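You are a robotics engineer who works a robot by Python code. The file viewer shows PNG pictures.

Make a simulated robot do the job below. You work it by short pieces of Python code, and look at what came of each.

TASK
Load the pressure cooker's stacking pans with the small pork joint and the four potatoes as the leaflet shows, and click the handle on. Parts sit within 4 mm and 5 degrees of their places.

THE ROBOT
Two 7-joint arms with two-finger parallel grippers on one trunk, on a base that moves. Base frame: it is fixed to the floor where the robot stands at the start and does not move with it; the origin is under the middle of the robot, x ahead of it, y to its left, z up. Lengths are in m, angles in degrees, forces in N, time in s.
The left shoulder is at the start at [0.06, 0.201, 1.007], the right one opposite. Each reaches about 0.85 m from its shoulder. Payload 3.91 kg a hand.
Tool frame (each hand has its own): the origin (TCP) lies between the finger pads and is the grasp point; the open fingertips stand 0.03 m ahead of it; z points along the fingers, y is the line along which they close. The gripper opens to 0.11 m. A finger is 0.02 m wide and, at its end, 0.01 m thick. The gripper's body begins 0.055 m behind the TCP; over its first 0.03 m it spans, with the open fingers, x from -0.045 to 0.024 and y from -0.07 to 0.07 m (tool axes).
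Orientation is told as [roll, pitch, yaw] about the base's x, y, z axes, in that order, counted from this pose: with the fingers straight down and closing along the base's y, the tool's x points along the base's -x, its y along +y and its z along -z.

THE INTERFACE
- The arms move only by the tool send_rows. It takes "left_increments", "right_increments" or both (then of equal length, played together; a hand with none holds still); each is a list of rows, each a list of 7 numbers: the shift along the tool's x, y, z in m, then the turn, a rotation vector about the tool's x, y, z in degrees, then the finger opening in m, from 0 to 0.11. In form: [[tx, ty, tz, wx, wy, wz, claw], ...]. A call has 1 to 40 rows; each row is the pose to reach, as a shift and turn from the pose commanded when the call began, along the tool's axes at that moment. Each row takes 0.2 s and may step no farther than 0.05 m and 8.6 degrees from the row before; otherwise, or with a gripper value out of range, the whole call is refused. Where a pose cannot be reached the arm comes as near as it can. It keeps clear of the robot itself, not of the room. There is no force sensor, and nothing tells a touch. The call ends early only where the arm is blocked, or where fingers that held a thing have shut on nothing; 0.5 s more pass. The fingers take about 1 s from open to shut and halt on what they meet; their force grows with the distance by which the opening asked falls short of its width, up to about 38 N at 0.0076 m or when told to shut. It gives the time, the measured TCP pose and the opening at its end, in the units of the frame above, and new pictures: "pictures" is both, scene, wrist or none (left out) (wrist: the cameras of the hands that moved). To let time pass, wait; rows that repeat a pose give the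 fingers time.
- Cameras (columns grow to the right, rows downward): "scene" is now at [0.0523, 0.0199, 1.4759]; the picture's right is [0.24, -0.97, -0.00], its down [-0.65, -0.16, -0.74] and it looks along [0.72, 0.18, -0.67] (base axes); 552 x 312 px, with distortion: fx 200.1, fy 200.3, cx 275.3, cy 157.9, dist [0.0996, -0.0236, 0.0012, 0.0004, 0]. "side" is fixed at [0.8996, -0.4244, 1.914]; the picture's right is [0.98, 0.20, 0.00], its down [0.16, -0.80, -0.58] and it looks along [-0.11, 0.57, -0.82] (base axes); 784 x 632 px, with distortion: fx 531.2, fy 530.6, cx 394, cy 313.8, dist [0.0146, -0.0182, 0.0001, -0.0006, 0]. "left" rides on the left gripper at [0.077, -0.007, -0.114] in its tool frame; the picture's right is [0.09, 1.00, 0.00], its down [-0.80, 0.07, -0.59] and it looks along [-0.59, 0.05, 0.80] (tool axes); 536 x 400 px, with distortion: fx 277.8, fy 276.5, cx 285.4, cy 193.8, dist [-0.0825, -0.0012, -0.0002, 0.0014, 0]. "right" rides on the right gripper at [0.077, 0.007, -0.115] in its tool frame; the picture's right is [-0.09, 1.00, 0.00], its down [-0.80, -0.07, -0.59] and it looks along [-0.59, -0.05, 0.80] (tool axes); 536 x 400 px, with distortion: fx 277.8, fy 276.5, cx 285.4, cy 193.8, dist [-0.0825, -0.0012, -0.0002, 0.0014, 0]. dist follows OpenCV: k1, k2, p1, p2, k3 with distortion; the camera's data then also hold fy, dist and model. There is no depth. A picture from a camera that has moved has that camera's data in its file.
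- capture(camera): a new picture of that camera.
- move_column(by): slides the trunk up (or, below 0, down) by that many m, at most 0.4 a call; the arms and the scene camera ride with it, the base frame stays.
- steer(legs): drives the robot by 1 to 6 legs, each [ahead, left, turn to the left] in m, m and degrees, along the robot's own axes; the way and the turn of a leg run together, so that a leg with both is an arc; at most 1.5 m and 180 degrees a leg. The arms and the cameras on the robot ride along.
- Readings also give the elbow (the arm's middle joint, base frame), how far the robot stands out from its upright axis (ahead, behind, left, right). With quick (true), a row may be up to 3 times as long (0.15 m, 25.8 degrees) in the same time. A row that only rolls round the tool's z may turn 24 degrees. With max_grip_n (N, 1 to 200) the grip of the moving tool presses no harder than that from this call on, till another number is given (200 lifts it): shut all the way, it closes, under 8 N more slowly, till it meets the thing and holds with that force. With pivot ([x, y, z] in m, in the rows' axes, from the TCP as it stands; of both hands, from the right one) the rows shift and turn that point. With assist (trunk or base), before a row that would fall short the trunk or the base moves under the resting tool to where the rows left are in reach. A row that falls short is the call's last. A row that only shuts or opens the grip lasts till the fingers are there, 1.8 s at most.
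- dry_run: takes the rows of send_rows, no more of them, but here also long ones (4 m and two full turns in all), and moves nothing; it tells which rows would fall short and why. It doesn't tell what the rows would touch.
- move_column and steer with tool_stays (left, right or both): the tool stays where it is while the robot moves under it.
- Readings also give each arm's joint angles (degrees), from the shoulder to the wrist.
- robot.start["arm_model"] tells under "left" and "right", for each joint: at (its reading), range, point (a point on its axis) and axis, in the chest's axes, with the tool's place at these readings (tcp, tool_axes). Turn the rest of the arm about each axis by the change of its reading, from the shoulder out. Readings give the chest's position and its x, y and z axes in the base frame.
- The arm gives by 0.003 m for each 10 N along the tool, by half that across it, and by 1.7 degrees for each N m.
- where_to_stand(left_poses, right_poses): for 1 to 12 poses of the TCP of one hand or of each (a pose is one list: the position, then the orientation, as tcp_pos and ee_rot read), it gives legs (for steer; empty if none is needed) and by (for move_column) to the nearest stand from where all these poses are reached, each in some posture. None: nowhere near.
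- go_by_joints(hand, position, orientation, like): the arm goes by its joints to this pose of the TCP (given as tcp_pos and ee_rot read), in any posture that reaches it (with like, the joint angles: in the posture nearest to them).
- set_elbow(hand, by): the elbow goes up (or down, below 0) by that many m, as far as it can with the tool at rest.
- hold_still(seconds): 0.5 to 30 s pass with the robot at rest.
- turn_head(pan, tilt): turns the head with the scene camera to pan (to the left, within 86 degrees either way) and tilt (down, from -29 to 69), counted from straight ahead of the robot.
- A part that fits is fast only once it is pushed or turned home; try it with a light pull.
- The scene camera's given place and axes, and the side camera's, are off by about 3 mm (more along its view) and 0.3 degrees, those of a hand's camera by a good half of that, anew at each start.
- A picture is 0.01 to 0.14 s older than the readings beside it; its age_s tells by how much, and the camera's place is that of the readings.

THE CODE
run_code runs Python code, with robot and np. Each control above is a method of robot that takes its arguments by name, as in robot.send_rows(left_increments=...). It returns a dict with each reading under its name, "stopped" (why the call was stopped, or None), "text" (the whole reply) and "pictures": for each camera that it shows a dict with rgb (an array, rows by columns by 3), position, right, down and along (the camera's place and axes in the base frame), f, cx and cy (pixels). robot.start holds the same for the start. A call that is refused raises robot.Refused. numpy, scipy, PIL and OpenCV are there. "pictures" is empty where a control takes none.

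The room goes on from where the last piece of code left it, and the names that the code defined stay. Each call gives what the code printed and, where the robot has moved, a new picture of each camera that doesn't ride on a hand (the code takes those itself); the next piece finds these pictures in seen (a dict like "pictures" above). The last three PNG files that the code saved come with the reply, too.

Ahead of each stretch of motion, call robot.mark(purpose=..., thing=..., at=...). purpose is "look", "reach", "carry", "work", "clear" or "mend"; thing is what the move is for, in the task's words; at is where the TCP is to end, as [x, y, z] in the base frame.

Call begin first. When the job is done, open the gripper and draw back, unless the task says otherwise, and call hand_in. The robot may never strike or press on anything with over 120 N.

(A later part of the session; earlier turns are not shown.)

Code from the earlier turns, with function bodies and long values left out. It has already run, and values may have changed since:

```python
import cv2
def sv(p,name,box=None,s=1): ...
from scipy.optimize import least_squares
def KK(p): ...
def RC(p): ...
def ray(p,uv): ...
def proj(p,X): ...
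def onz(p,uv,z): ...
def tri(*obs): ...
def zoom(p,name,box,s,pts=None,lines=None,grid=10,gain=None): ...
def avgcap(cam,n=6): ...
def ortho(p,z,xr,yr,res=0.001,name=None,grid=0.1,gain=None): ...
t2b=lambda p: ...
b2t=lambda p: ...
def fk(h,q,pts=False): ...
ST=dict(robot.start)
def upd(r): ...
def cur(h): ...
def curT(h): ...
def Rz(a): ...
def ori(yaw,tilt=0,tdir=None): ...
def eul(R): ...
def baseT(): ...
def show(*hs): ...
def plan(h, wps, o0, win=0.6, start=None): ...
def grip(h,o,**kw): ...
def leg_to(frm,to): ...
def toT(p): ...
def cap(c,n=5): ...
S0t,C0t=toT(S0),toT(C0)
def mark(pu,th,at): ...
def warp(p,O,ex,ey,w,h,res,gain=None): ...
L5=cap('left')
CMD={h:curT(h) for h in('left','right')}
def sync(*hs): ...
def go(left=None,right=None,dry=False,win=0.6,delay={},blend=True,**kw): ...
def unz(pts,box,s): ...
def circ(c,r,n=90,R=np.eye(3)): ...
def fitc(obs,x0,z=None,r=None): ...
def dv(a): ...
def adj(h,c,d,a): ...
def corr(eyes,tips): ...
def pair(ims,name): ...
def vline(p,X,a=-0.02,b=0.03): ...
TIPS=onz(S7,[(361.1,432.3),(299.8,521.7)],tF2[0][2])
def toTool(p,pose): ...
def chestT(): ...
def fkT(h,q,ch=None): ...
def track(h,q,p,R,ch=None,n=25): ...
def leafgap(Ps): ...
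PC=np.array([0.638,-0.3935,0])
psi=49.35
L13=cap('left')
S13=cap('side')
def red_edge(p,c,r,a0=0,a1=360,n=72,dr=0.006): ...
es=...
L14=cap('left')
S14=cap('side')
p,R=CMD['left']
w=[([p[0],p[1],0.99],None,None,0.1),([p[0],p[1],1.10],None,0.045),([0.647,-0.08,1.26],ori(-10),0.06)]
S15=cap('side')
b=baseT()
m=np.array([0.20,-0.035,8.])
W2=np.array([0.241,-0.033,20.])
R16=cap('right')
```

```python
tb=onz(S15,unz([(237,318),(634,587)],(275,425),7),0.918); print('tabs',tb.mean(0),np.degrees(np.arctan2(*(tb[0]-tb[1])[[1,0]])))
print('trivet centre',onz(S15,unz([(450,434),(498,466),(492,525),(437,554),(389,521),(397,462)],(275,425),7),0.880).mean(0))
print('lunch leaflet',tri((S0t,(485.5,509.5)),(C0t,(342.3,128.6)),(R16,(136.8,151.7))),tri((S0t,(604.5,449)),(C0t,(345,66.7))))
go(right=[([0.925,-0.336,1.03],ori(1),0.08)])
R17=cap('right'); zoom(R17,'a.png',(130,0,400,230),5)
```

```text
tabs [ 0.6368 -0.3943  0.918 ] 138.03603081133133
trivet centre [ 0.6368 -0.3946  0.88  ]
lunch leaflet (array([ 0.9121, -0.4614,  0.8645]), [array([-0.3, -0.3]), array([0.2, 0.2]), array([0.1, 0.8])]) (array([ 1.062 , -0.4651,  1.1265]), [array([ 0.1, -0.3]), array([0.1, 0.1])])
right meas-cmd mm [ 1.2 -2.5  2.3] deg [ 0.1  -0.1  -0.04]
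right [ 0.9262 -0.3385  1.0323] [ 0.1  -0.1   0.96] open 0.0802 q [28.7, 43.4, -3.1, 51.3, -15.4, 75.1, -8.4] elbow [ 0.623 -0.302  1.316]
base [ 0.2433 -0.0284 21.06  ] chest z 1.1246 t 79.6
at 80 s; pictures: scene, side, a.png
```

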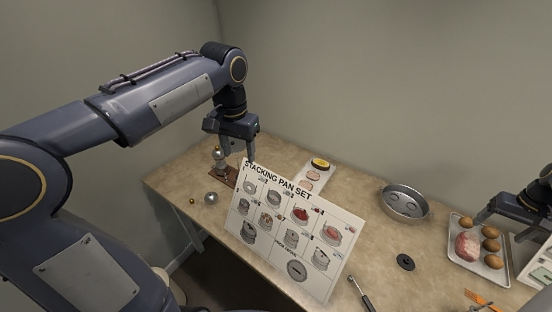

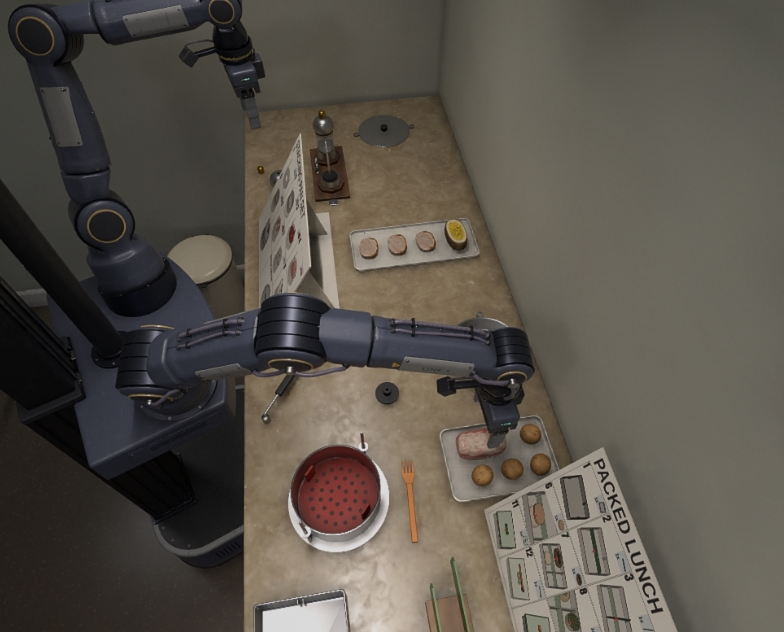

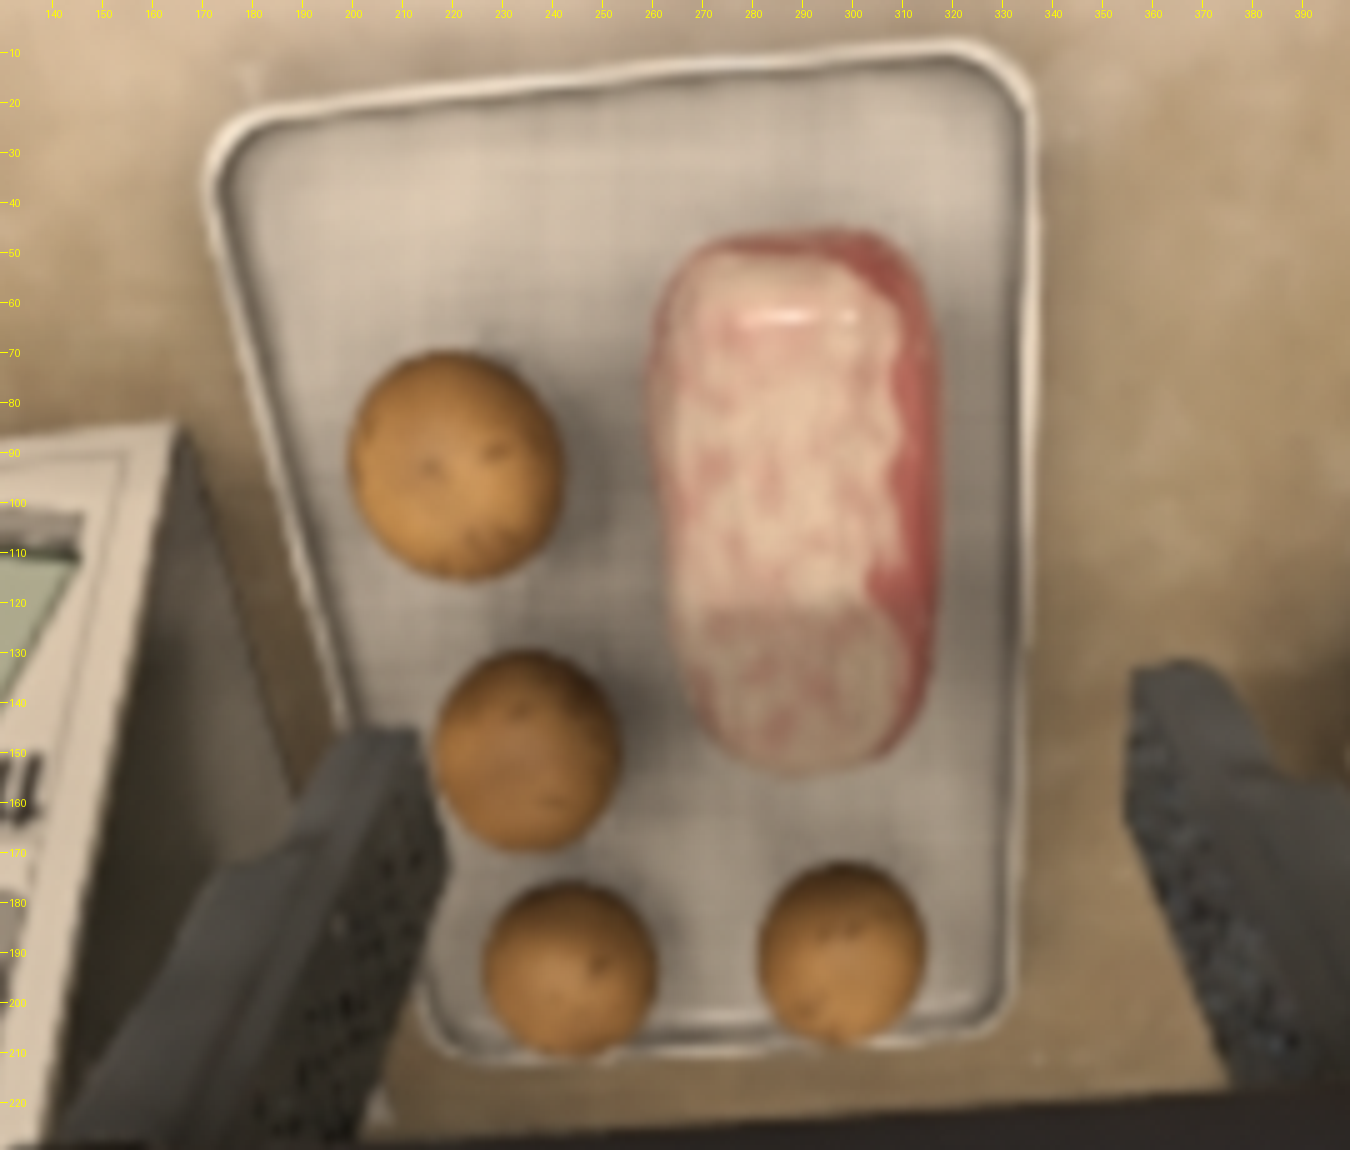

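```python
jR=unz([(780,232),(860,230),(915,280),(938,370),(942,500),(937,640),(915,725),(865,768),(790,777),(715,748),(678,680),(660,530),(645,410),(660,305),(700,250)],(130,0),5)
jS=unz([(205,320),(225,255),(290,218),(400,193),(520,175),(610,175),(675,205),(708,290),(712,370),(670,432),(590,470),(480,488),(360,500),(265,478),(222,410)],(435,410),10)
def se_res(x,p,uv,n=3.2):
    d=ray(p,uv); c=np.array(x[:3]); t0=(c-p['position'])@d.T
    X=p['position']+d[:,None,:]*(t0[:,None]+np.linspace(-.06,.06,241))[...,None]
    q=np.abs((X-c)@Rz(x[3]))/np.array(x[4:7]); F=(q**n).sum(-1)**(1/n); i=F.argmin(1); k=np.arange(len(d))
    return (1-1/F[k,i])*np.linalg.norm(X[k,i]-c,axis=1)*1000
s=least_squares(lambda x:np.r_[se_res(x,R17,jR,x[7]),se_res(x+np.r_[x[8],x[9],np.zeros(8)],S0t,jS,x[7]),(x[2]-x[6]-0.865)*2000,(x[8]+.0015)*500,(x[9]+.001)*500],[.933,-.336,.887,1,.05,.026,.022,3.2,0,0],x_scale=[.001]*3+[1]+[.001]*3+[.3,.001,.001])
J=s.x; print(J,np.std(s.fun))
potR=unz([(842,954),(570,968),(528,750),(457,466)],(130,0),5); potS=unz([(956,241),(1056,546),(772,590),(474,652)],(435,410),10)
POT=[]
for a,b in zip(potR,potS):
    X=tri((R17,a),(S0t,b)); print(*X,onz(R17,a,.886),onz(S0t,b,.886)); POT.append(X[0])
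ps=unz([(366,655),(395,575),(475,539),(555,580),(583,650),(550,732),(470,766),(395,730)],(435,410),10)
pr=unz([(348,460),(378,380),(450,350),(535,390),(566,470),(535,553),(465,582),(380,545)],(130,0),5)
for p,uv in((S0t,ps),(R17,pr)): print(np.linalg.norm(np.cross(ray(p,uv),POT[3]-p['position']),axis=1))
RT=toTool(R17,curT('right')); print(RT['position'])
for uv in unz([(417,730),(1130,670)],(130,0),5):
    d=ray(RT,uv)[0]; print((RT['position']+d*(0.01-RT['position'][0])/d[0]).round(4))
print(CMD['right'][0])
```

```text
[ 0.934  -0.3353  0.8875 -0.7579  0.0495  0.0266  0.0228  3.7069 -0.0028 -0.0041] 0.817515162064535
[ 1.0391 -0.3326  0.8818] [array([-0.9, -0.9]), array([ 0.4, -0.7])] [ 1.0374 -0.3316  0.886 ] [ 1.0365 -0.3353  0.886 ]
[ 1.0397 -0.397   0.8803] [array([-0.7, -0.9]), array([ 0.4, -0.5])] [ 1.037  -0.3951  0.886 ] [ 1.0366 -0.3996  0.886 ]
[ 0.9818 -0.3968  0.8795] [array([-0.5, -1. ]), array([ 0.5, -0.4])] [ 0.9797 -0.395   0.886 ] [ 0.9788 -0.3994  0.886 ]
[ 0.9205 -0.3999  0.8793] [array([-0.3, -1.1]), array([ 0.5, -0.2])] [ 0.9198 -0.3981  0.886 ] [ 0.918  -0.4021  0.886 ]
[0.022  0.0212 0.021  0.0202 0.0201 0.02   0.0218 0.0226]
[0.02   0.0198 0.0198 0.0201 0.0209 0.0226 0.0228 0.0217]
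[ 0.0774  0.0064 -0.1144]
[ 0.01   -0.0409  0.0285]
[0.01   0.0399 0.0294]
[ 0.9256 -0.3372  1.0312]
at 80 s; pictures: none, as the robot has not moved
```

```python
go(right=[([0.9414,-0.3338,0.97],ori(-0.7),0.064,0.13),([0.9414,-0.3338,0.907],None,0.064,0.09)])
R18=cap('right')
grip('right',0.0,max_grip_n=25); gJ=CMD['right']; gJm=curT('right')
R19=cap('right'); S19=cap('side')
t=PC+0.008*dv(psi)
mark('carry','small pork joint',t+[0,0,.925])
w=[([0.935,-0.336,1.0],None,None,0.15),([0.83,-0.355,1.08],ori(15)),(t+[0,0,1.08],ori(psi)),(t+[0,0,0.985],None,None,0.1)]
if ST['right_opening']>0.045 and go(right=w,dry=True): go(right=w)
R20=cap('right');S20=cap('side')
pair([zoom(q,None,(130,0,430,240),1.7,grid=20) for q in(R18,R19,R20)],'a.png'); zoom(S20,'b.png',(275,425,400,565),7); zoom(R20,'c.png',(100,0,480,240),4,grid=20)
```

```text
right meas-cmd mm [ 1.1 -1.1  0.5] deg [ 0.1   0.2  -0.04]
right [ 0.9425 -0.3349  0.9075] [ 0.1   0.2  -0.74] open 0.0644 q [31.4, 56.3, -4.0, 49.4, -14.8, 64.0, -6.4] elbow [ 0.665 -0.3    1.251]
base [ 0.2433 -0.0284 21.06  ] chest z 1.1246 t 81.7
right [ 0.9422 -0.3344  0.9074] [-0.1  -0.4  -0.74] open 0.0571 q [31.4, 55.9, -4.0, 50.3, -14.9, 63.0, -6.3] elbow [ 0.662 -0.302  1.252]
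base [ 0.2433 -0.0284 21.06  ] chest z 1.1246 t 82.8
19 rows: every row is in reach
right meas-cmd mm [ 1.8 -0.8 -1.8] deg [ 0.01 -0.14 -0.09]
right [ 0.645  -0.3882  0.9832] [-0.1  -0.1  49.26] open 0.0564 q [44.5, 8.5, -7.6, 116.8, -17.3, 39.8, -68.6] elbow [ 0.457 -0.32   1.426]
base [ 0.2433 -0.0284 21.06  ] chest z 1.1251 t 87.0
at 87 s; pictures: scene, side, a.png, b.png, c.png
```

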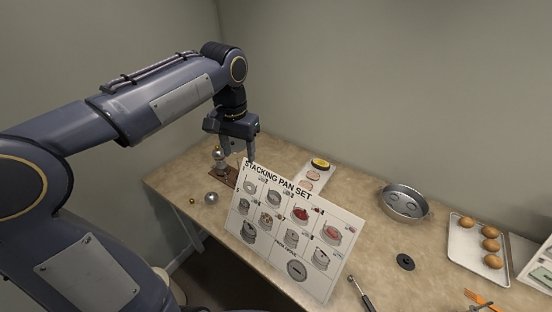

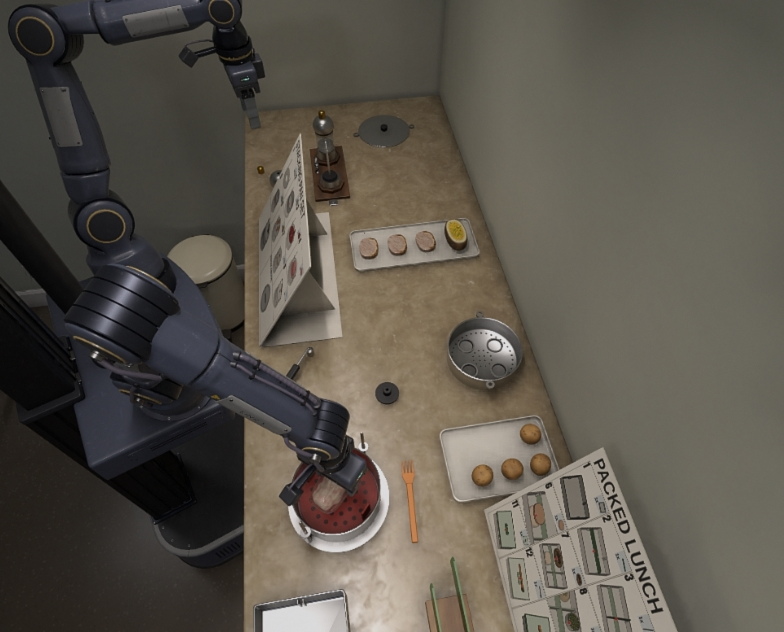

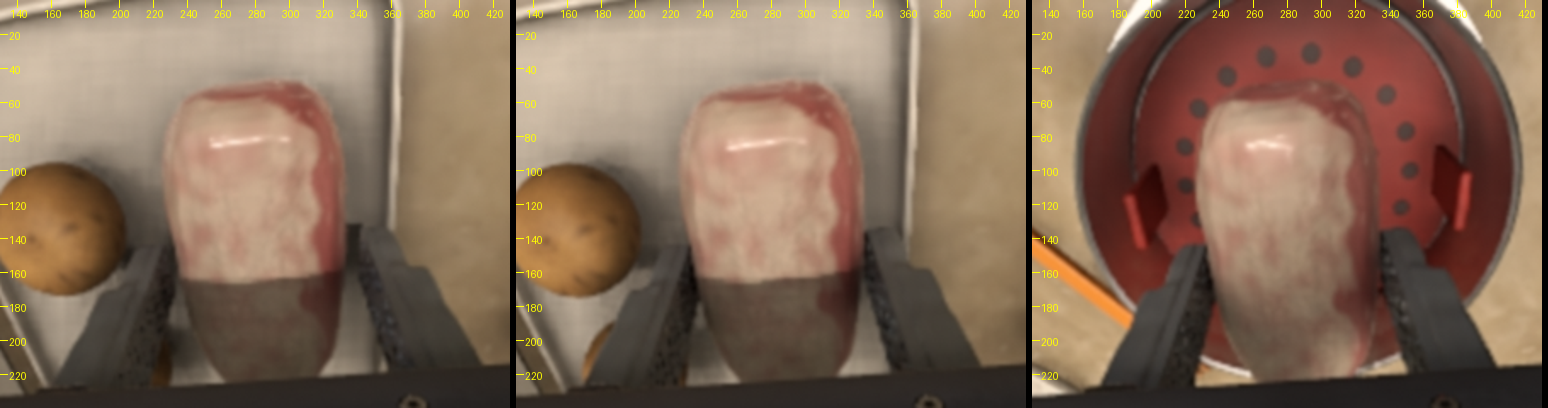

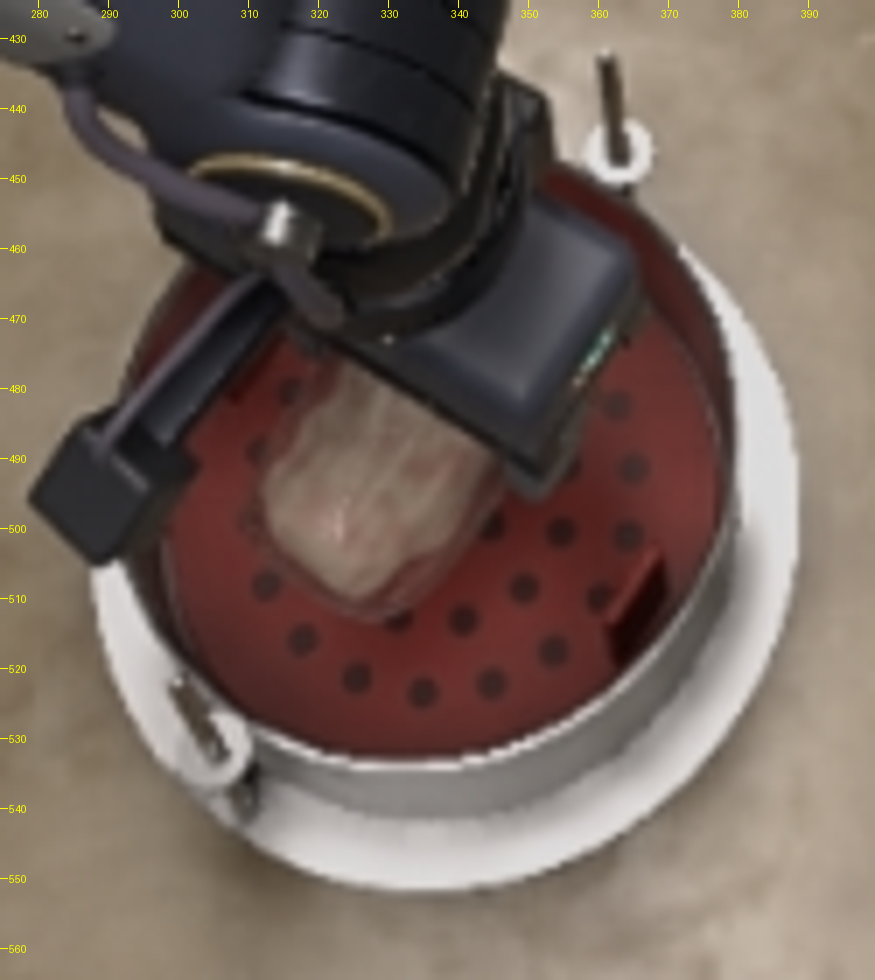

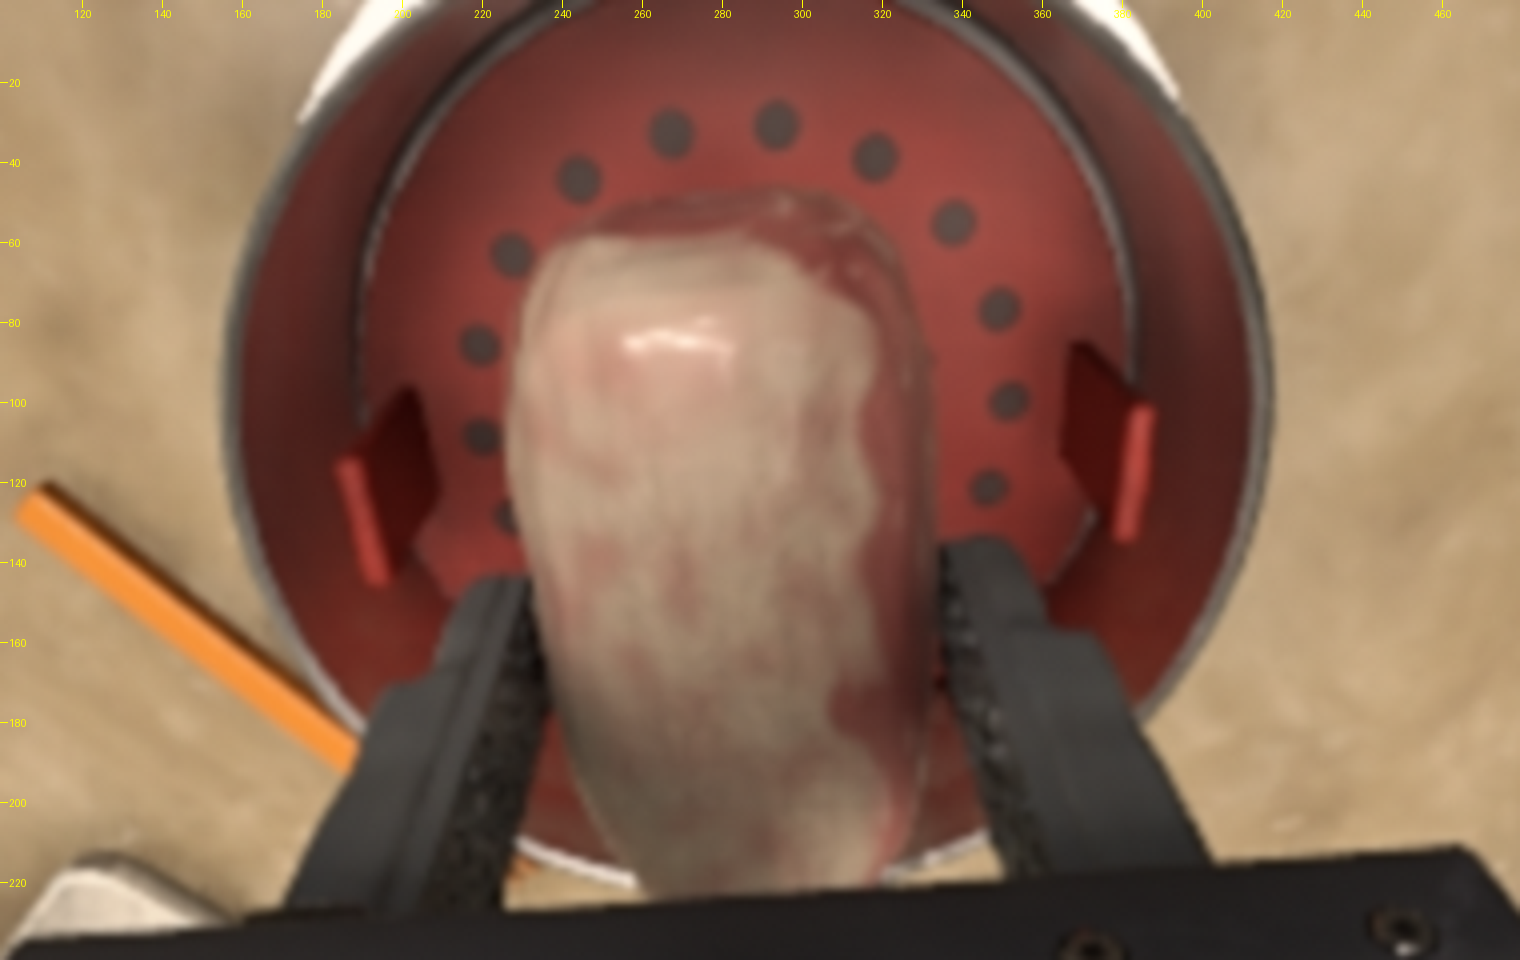

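```python
hh=unz([(482,436),(479,344),(511,255),(578,180),(671,133),(776,125),(875,157),(953,222),(998,308),(1008,400),(988,487)],(100,0),4)
rm=unz([(230,420),(262,215),(340,105),(270,590),(340,705),(580,868),(940,861),(1170,675),(1245,510),(1265,390),(1225,210),(1130,70)],(100,0),4)
for z in(.879,.882): print(fitc([(R20,hh)],[*PC[:2],z,.05],z=z))
for z in(.931,.934): print(fitc([(R20,rm)],[*PC[:2],z,.08],z=z))
tb=onz(R20,unz([(362,523),(1134,474)],(100,0),4),.918); print(tb.mean(0),np.linalg.norm(tb[0]-tb[1]),np.degrees(np.arctan2(*(tb[1]-tb[0])[[1,0]])))
j2=unz([(505,430),(520,300),(555,240),(620,203),(700,193),(790,186),(860,210),(910,280),(933,380),(938,500),(935,660),(915,820),(600,830),(550,660)],(100,0),4)
j3=unz([(262,480),(265,530),(295,580),(345,613),(385,618),(440,590),(480,530),(290,430)],(275,425),7)
def fj(x):
    y=np.r_[x[:4],J[4:7]]; return np.r_[se_res(y,R20,j2,J[7]),(x[2]-(0.9832-0.02))*2000]
s=least_squares(fj,[.638,-.394,.964,49],x_scale=[.001]*3+[1]); print(s.x,np.std(s.fun))
def fj(x):
    y=np.r_[x[:4],J[4:7]]; return np.r_[se_res(y,S20,j3,J[7]),(x[2]-(0.9845-0.022))*2000]
s=least_squares(fj,[.638,-.394,.964,49],x_scale=[.001]*3+[1]); print('side',s.x,np.std(s.fun))
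```

```text
(array([ 0.6407, -0.3927,  0.879 ,  0.0525]), np.float64(0.09))
(array([ 0.64  , -0.3934,  0.882 ,  0.0518]), np.float64(0.09))
(array([ 0.6399, -0.3929,  0.931 ,  0.0809]), np.float64(0.51))
(array([ 0.639 , -0.3938,  0.934 ,  0.0794]), np.float64(0.5))
[ 0.6413 -0.3921  0.918 ] 0.13232252932580163 138.2244532977466
[ 0.6388 -0.395   0.9623 49.2217] 0.9307940706557636
side [ 0.6388 -0.3991  0.9625 51.7886] 0.6611681443960222
at 87 s; pictures: none, as the robot has not moved
```

```python
p,R=CMD['right']; p=p+[0.0003,0.002,0]
go(right=[(p+[0,0,-0.01],None,None,0.05),([p[0],p[1],0.935],None,None,0.07),([p[0],p[1],0.9245],None,None,0.03)],blend=False,win=0.4)
R21=cap('right');S21=cap('side')
zoom(R21,'a.png',(60,0,520,240),3,grid=20); zoom(S21,'b.png',(275,425,400,565),6)
```

```text
right meas-cmd mm [1.6 0.1 1.6] deg [ 0.01 -0.1  -0.06]
right [ 0.6459 -0.3856  0.9261] [-0.1  -0.1  49.26] open 0.0564 q [48.1, 17.6, -5.9, 118.0, -20.3, 29.6, -65.7] elbow [ 0.497 -0.344  1.404]
base [ 0.2433 -0.0284 21.06  ] chest z 1.1249 t 88.8
at 89 s; pictures: scene, side, a.png, b.png
```

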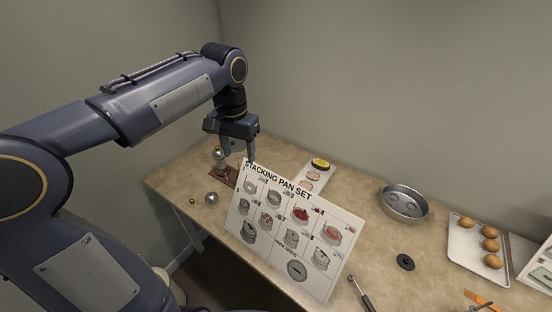

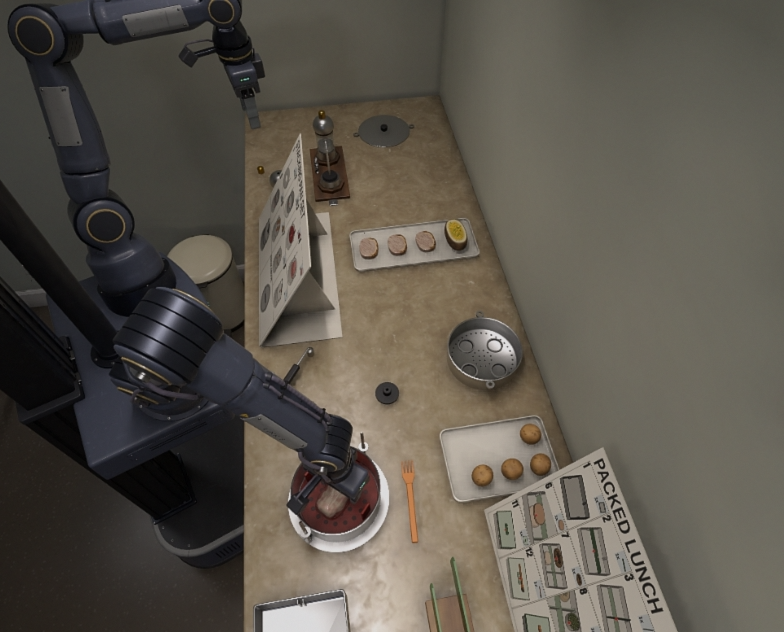

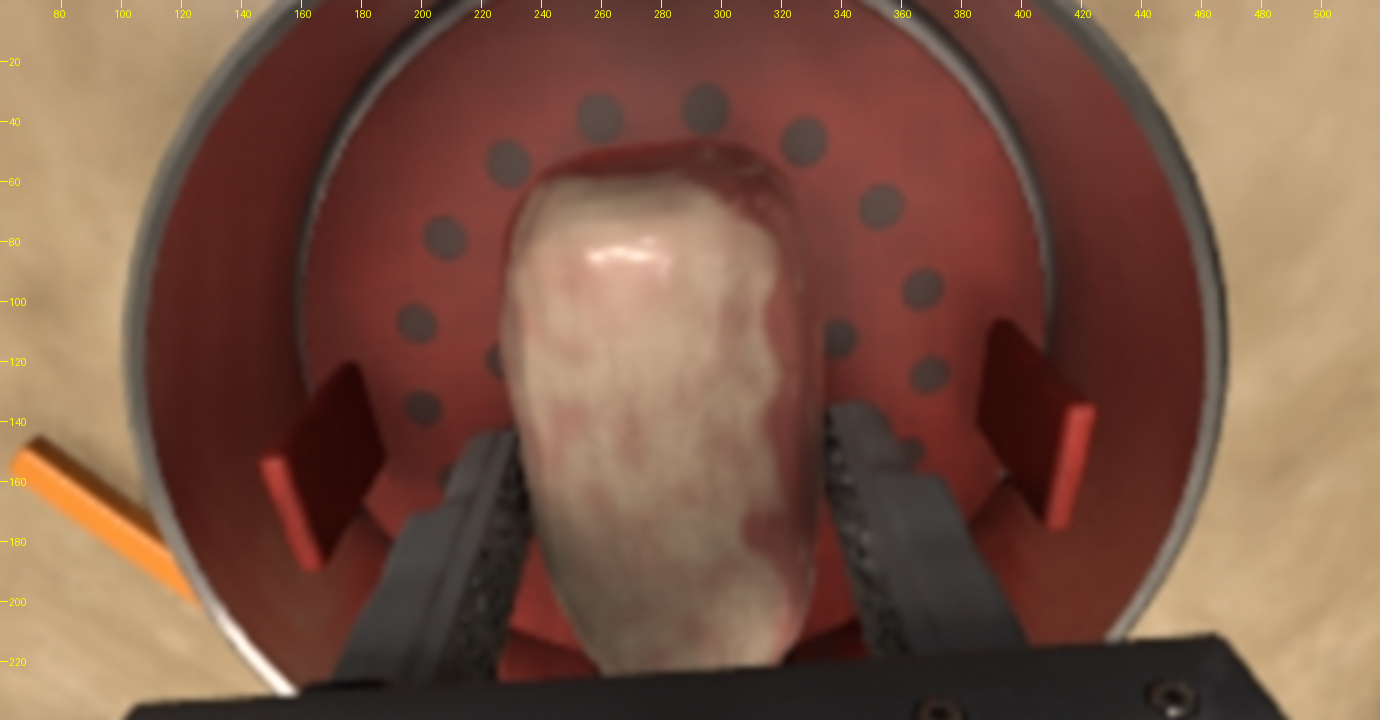

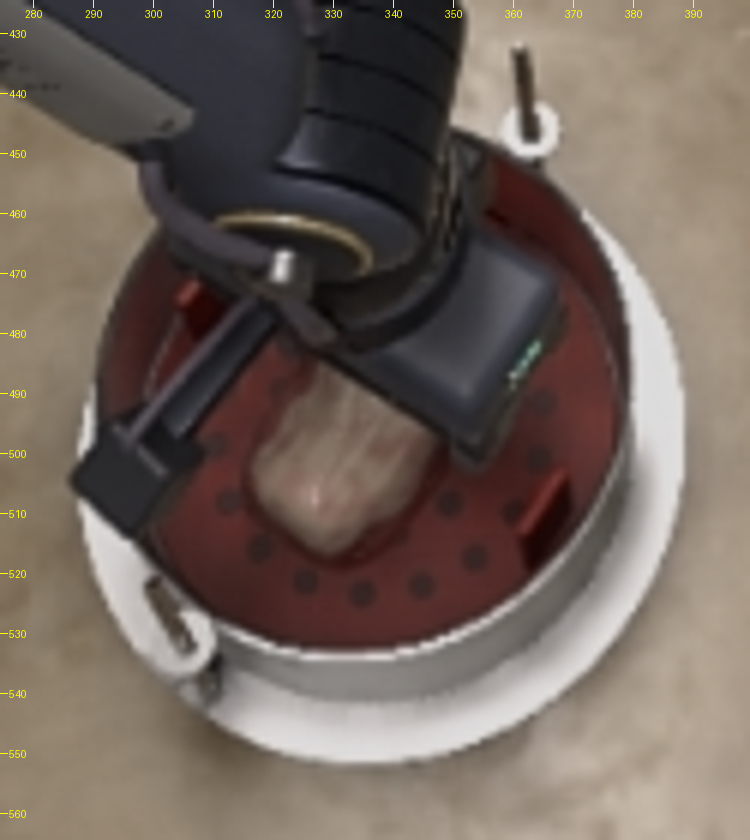

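```python
ea=tri((S0t,(479.3,314.2)),(L5,(251.5,57.5))); eb=tri((S0t,(489.8,384)),(L5,(152.4,44.9)),(R16,(278,208.7))); print(ea,eb)
c2=(ea[0]+eb[0])/2; a2=np.degrees(np.arctan2(*(ea[0]-eb[0])[[1,0]])); g=c2+0.08*dv(a2+90); print(c2,a2,g)
mark('clear','small pork joint',[0.645,-0.386,1.08])
grip('right',0.074)
mark('reach','upper stacking pan',[g[0],g[1],0.912])
p,R=CMD['right']
w=[([p[0],p[1],1.0],None,None,0.13),([p[0],p[1],1.085],None,0.07),([0.78,-0.25,1.085],ori(66),0.05),([g[0],g[1],1.02],ori(a2),0.035)]
if go(right=w,dry=True): go(right=w,max_grip_n=200)
R22=cap('right');S22=cap('side')
zoom(R22,'a.png',(20,0,400,250),4,grid=20); zoom(S22,'b.png',(275,425,400,565),8)
```

```text
(array([ 1.0032, -0.0419,  0.9071]), [array([ 0.3, -0.3]), array([-0.2, -0.5])]) (array([ 0.9803, -0.2221,  0.9058]), [array([0.5, 0. ]), array([-0.6,  0.9]), array([ 0.9, -1.3])])
[ 0.9917 -0.132   0.9065] 82.77544112929846 [ 0.9124 -0.122   0.9065]
right [ 0.6458 -0.3862  0.9229] [ 0.   -0.1  49.26] open 0.0742 q [48.1, 18.1, -6.0, 118.0, -20.3, 29.2, -65.6] elbow [ 0.497 -0.346  1.402]
base [ 0.2433 -0.0284 21.06  ] chest z 1.1247 t 89.8
18 rows: every row is in reach
right meas-cmd mm [-3.9 -0.3  0. ] deg [-0.    0.    0.08]
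right [ 0.9085 -0.1223  1.02  ] [ 0.    0.   82.86] open 0.0348 q [15.9, 46.2, 13.8, 63.1, -31.5, 72.0, -58.3] elbow [ 0.637 -0.247  1.323]
base [ 0.2433 -0.0284 21.06  ] chest z 1.126 t 94.6
at 95 s; pictures: scene, side, a.png, b.png
```

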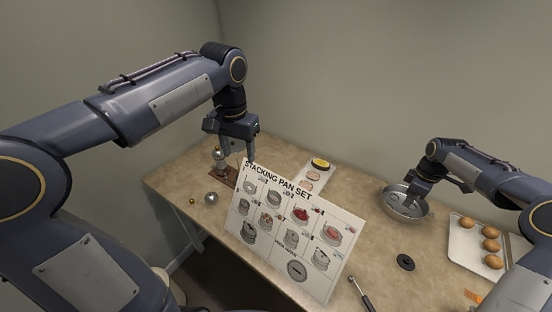

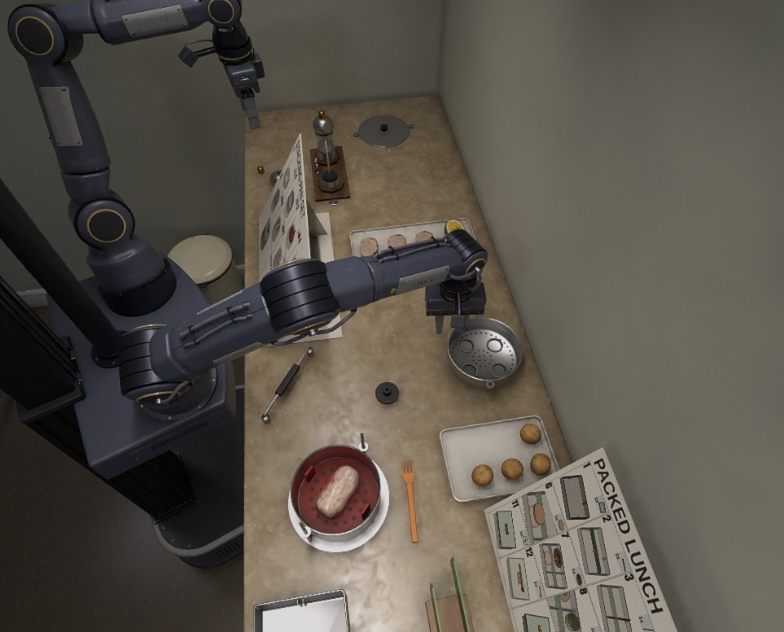

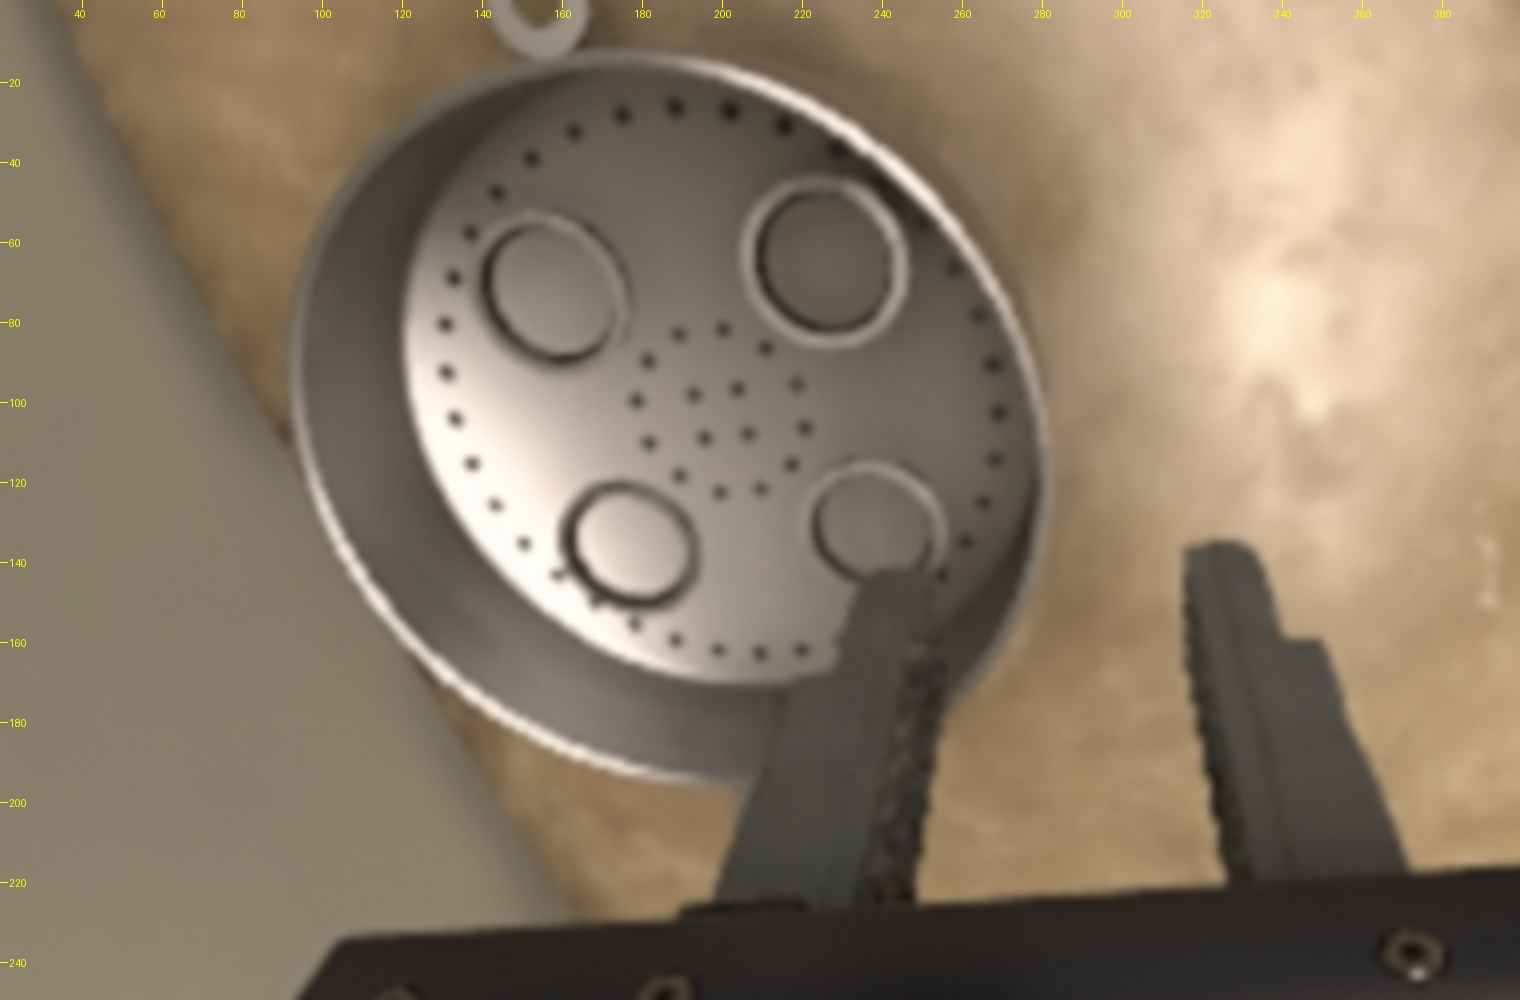

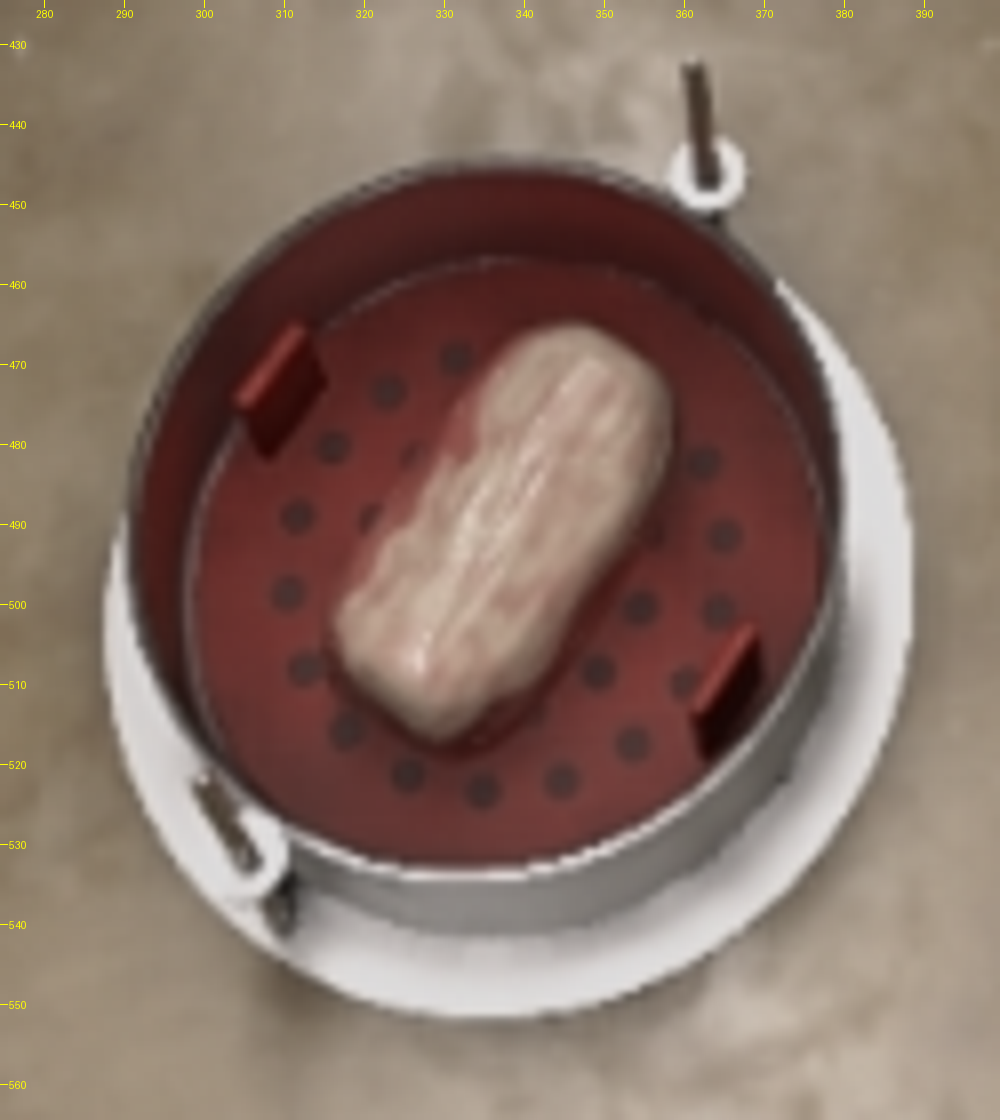

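```python
j4=unz([(570,321),(630,342),(668,390),(672,450),(645,540),(590,635),(530,715),(470,752),(410,735),(350,685),(331,630),(360,560),(420,465),(480,370),(520,335)],(275,425),8)
def fj(x):
    y=np.r_[x[:4],J[4:7]]; return np.r_[se_res(y,S22,j4,J[7]),(x[2]-0.9025)*2000]
s=least_squares(fj,[.638,-.394,.9,49],x_scale=[.001]*3+[1]); print('joint side',s.x,np.std(s.fun),'target',TIPS.mean(0))
rm=unz([(297,380),(335,235),(450,105),(630,57),(770,95),(900,175),(1000,305),(1044,450),(1020,610),(700,778),(560,742),(430,665),(330,525)],(20,0),4)
rs=unz([(92,500),(140,360),(280,240),(520,203),(740,287),(870,440),(908,590),(850,750),(700,852),(520,883),(330,835),(170,722),(105,610)],(440,300),11)
print(fitc([(R22,rm)],[.99,-.13,.91,.08],r=.0803),fitc([(R22,rm),(S0t,rs)],[.99,-.13,.91,.08]))
for z in(.908,.911): print(fitc([(R22,rm)],[.99,-.13,z,.08],z=z),fitc([(S0t,rs)],[.99,-.13,z,.08],z=z),onz(R22,(153.8,1.3),z-.002))
rg=unz([(825,261),(553,286),(629,545),(875,523)],(20,0),4); rgs=unz([(651,765),(603,502),(287,512),(323,772)],(440,300),11)
X=onz(R22,rg,.867); print(X,X.mean(0),np.linalg.norm(X-X.mean(0),axis=1),np.degrees(np.arctan2(*(X-X.mean(0)).T[[1,0]])))
X=onz(S0t,rgs,.866); print(X.mean(0),np.linalg.norm(X-X.mean(0),axis=1),np.degrees(np.arctan2(*(X-X.mean(0)).T[[1,0]])))
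print(fitc([(R22,unz([(748,260),(820,181),(901,265),(830,341)],(20,0),4))],[.95,-.16,.867,.017],z=.867))
X=onz(R22,unz([(694,394),(738,388),(749,433),(705,438)],(20,0),4),.865); print(X.mean(0)); print(CMD['right'][0])
```

```text
joint side [ 0.6396 -0.3946  0.9024 51.8308] 0.9368010461363039 target [ 0.6366 -0.3946  0.9976]
(array([ 0.9935, -0.1301,  0.9089,  0.0803]), np.float64(0.85)) (array([ 0.9941, -0.1298,  0.9041,  0.0817]), np.float64(1.73))
(array([ 0.9939, -0.1298,  0.908 ,  0.0806]), np.float64(0.86)) (array([ 0.9912, -0.1334,  0.908 ,  0.0812]), np.float64(0.76)) [ 0.9835 -0.2196  0.906 ]
(array([ 0.9926, -0.1307,  0.911 ,  0.0796]), np.float64(0.85)) (array([ 0.9903, -0.1351,  0.911 ,  0.0809]), np.float64(0.75)) [ 0.9824 -0.2193  0.909 ]
[[ 0.9563 -0.1595  0.867 ]
 [ 1.02   -0.1695  0.867 ]
 [ 1.0299 -0.1041  0.867 ]
 [ 0.9644 -0.0955  0.867 ]] [ 0.9927 -0.1321  0.867 ] [0.0455 0.0463 0.0466 0.0463] [-143.042   -53.758    36.9559  127.5959]
[ 0.9905 -0.1334  0.866 ] [0.0464 0.0457 0.046  0.0456] [ -50.2998   36.4469  129.9209 -144.1049]
(array([ 0.9566, -0.159 ,  0.867 ,  0.0175]), np.float64(0.02))
[ 0.9933 -0.131   0.865 ]
[ 0.9108 -0.1221  1.02  ]
at 95 s; pictures: none, as the robot has not moved
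```

```python
def se_out(p,x,n):
    a,b=np.meshgrid(np.linspace(0,2*np.pi,90),np.linspace(-np.pi/2,np.pi/2,45))
    d=np.stack([np.cos(a)*np.cos(b),np.sin(a)*np.cos(b),np.sin(b)],-1).reshape(-1,3); d/=((np.abs(d)**n).sum(1)**(1/n))[:,None]
    uv=proj(p,(d*x[4:7])@Rz(x[3]).T+x[:3]); h=cv2.convexHull(uv.astype(np.float32))[:,0]; return np.vstack([h,h[:1]])
D=dict(S22); D['rgb']=np.clip(128+4*(S22['rgb'].astype(int)-S15['rgb']),0,255).astype(np.uint8)
ideal=np.r_[0.6366,-0.3946,0.9025,49.35,J[4:7]]
pair([zoom(D,None,(305,455,370,530),11,lines=[se_out(S22,ideal,J[7])]),zoom(S22,None,(305,455,370,530),11,gain=.6,lines=[se_out(S22,ideal,J[7])])],'a.png')
hh=unz([(423,407),(416,322),(444,237),(507,163),(600,118),(705,108),(803,141),(881,206),(922,288),(929,374)],(60,0),3)
c=fitc([(R21,hh)],[*PC[:2],.88,.052],r=.0522); print('trivet centre in R21',c)
print('TCP rel. trivet (along, across)',(np.array([0.6459,-0.3856,0])-np.r_[c[0][:2],0])@Rz(psi))
id2=np.r_[c[0][:2],c[0][2]+.0228,49.35,J[4:7]]
pair([zoom(R21,None,(190,20,370,230),4,lines=[se_out(R21,id2,J[7])],gain=.7),zoom(R17,None,(240,30,340,170),6,lines=[se_out(R17,J[:7],J[7])])],'b.png')
zoom(S0t,'c.png',(445,415,520,470),10,lines=[se_out(S0t,J[:7]+np.r_[J[8],J[9],np.zeros(5)],J[7])])
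```

```text
trivet centre in R21 (array([ 0.6387, -0.3925,  0.8813,  0.0522]), np.float64(0.11))
TCP rel. trivet (along, across) [ 0.0099 -0.0009  0.    ]
at 95 s; pictures: a.png, b.png, c.png
```

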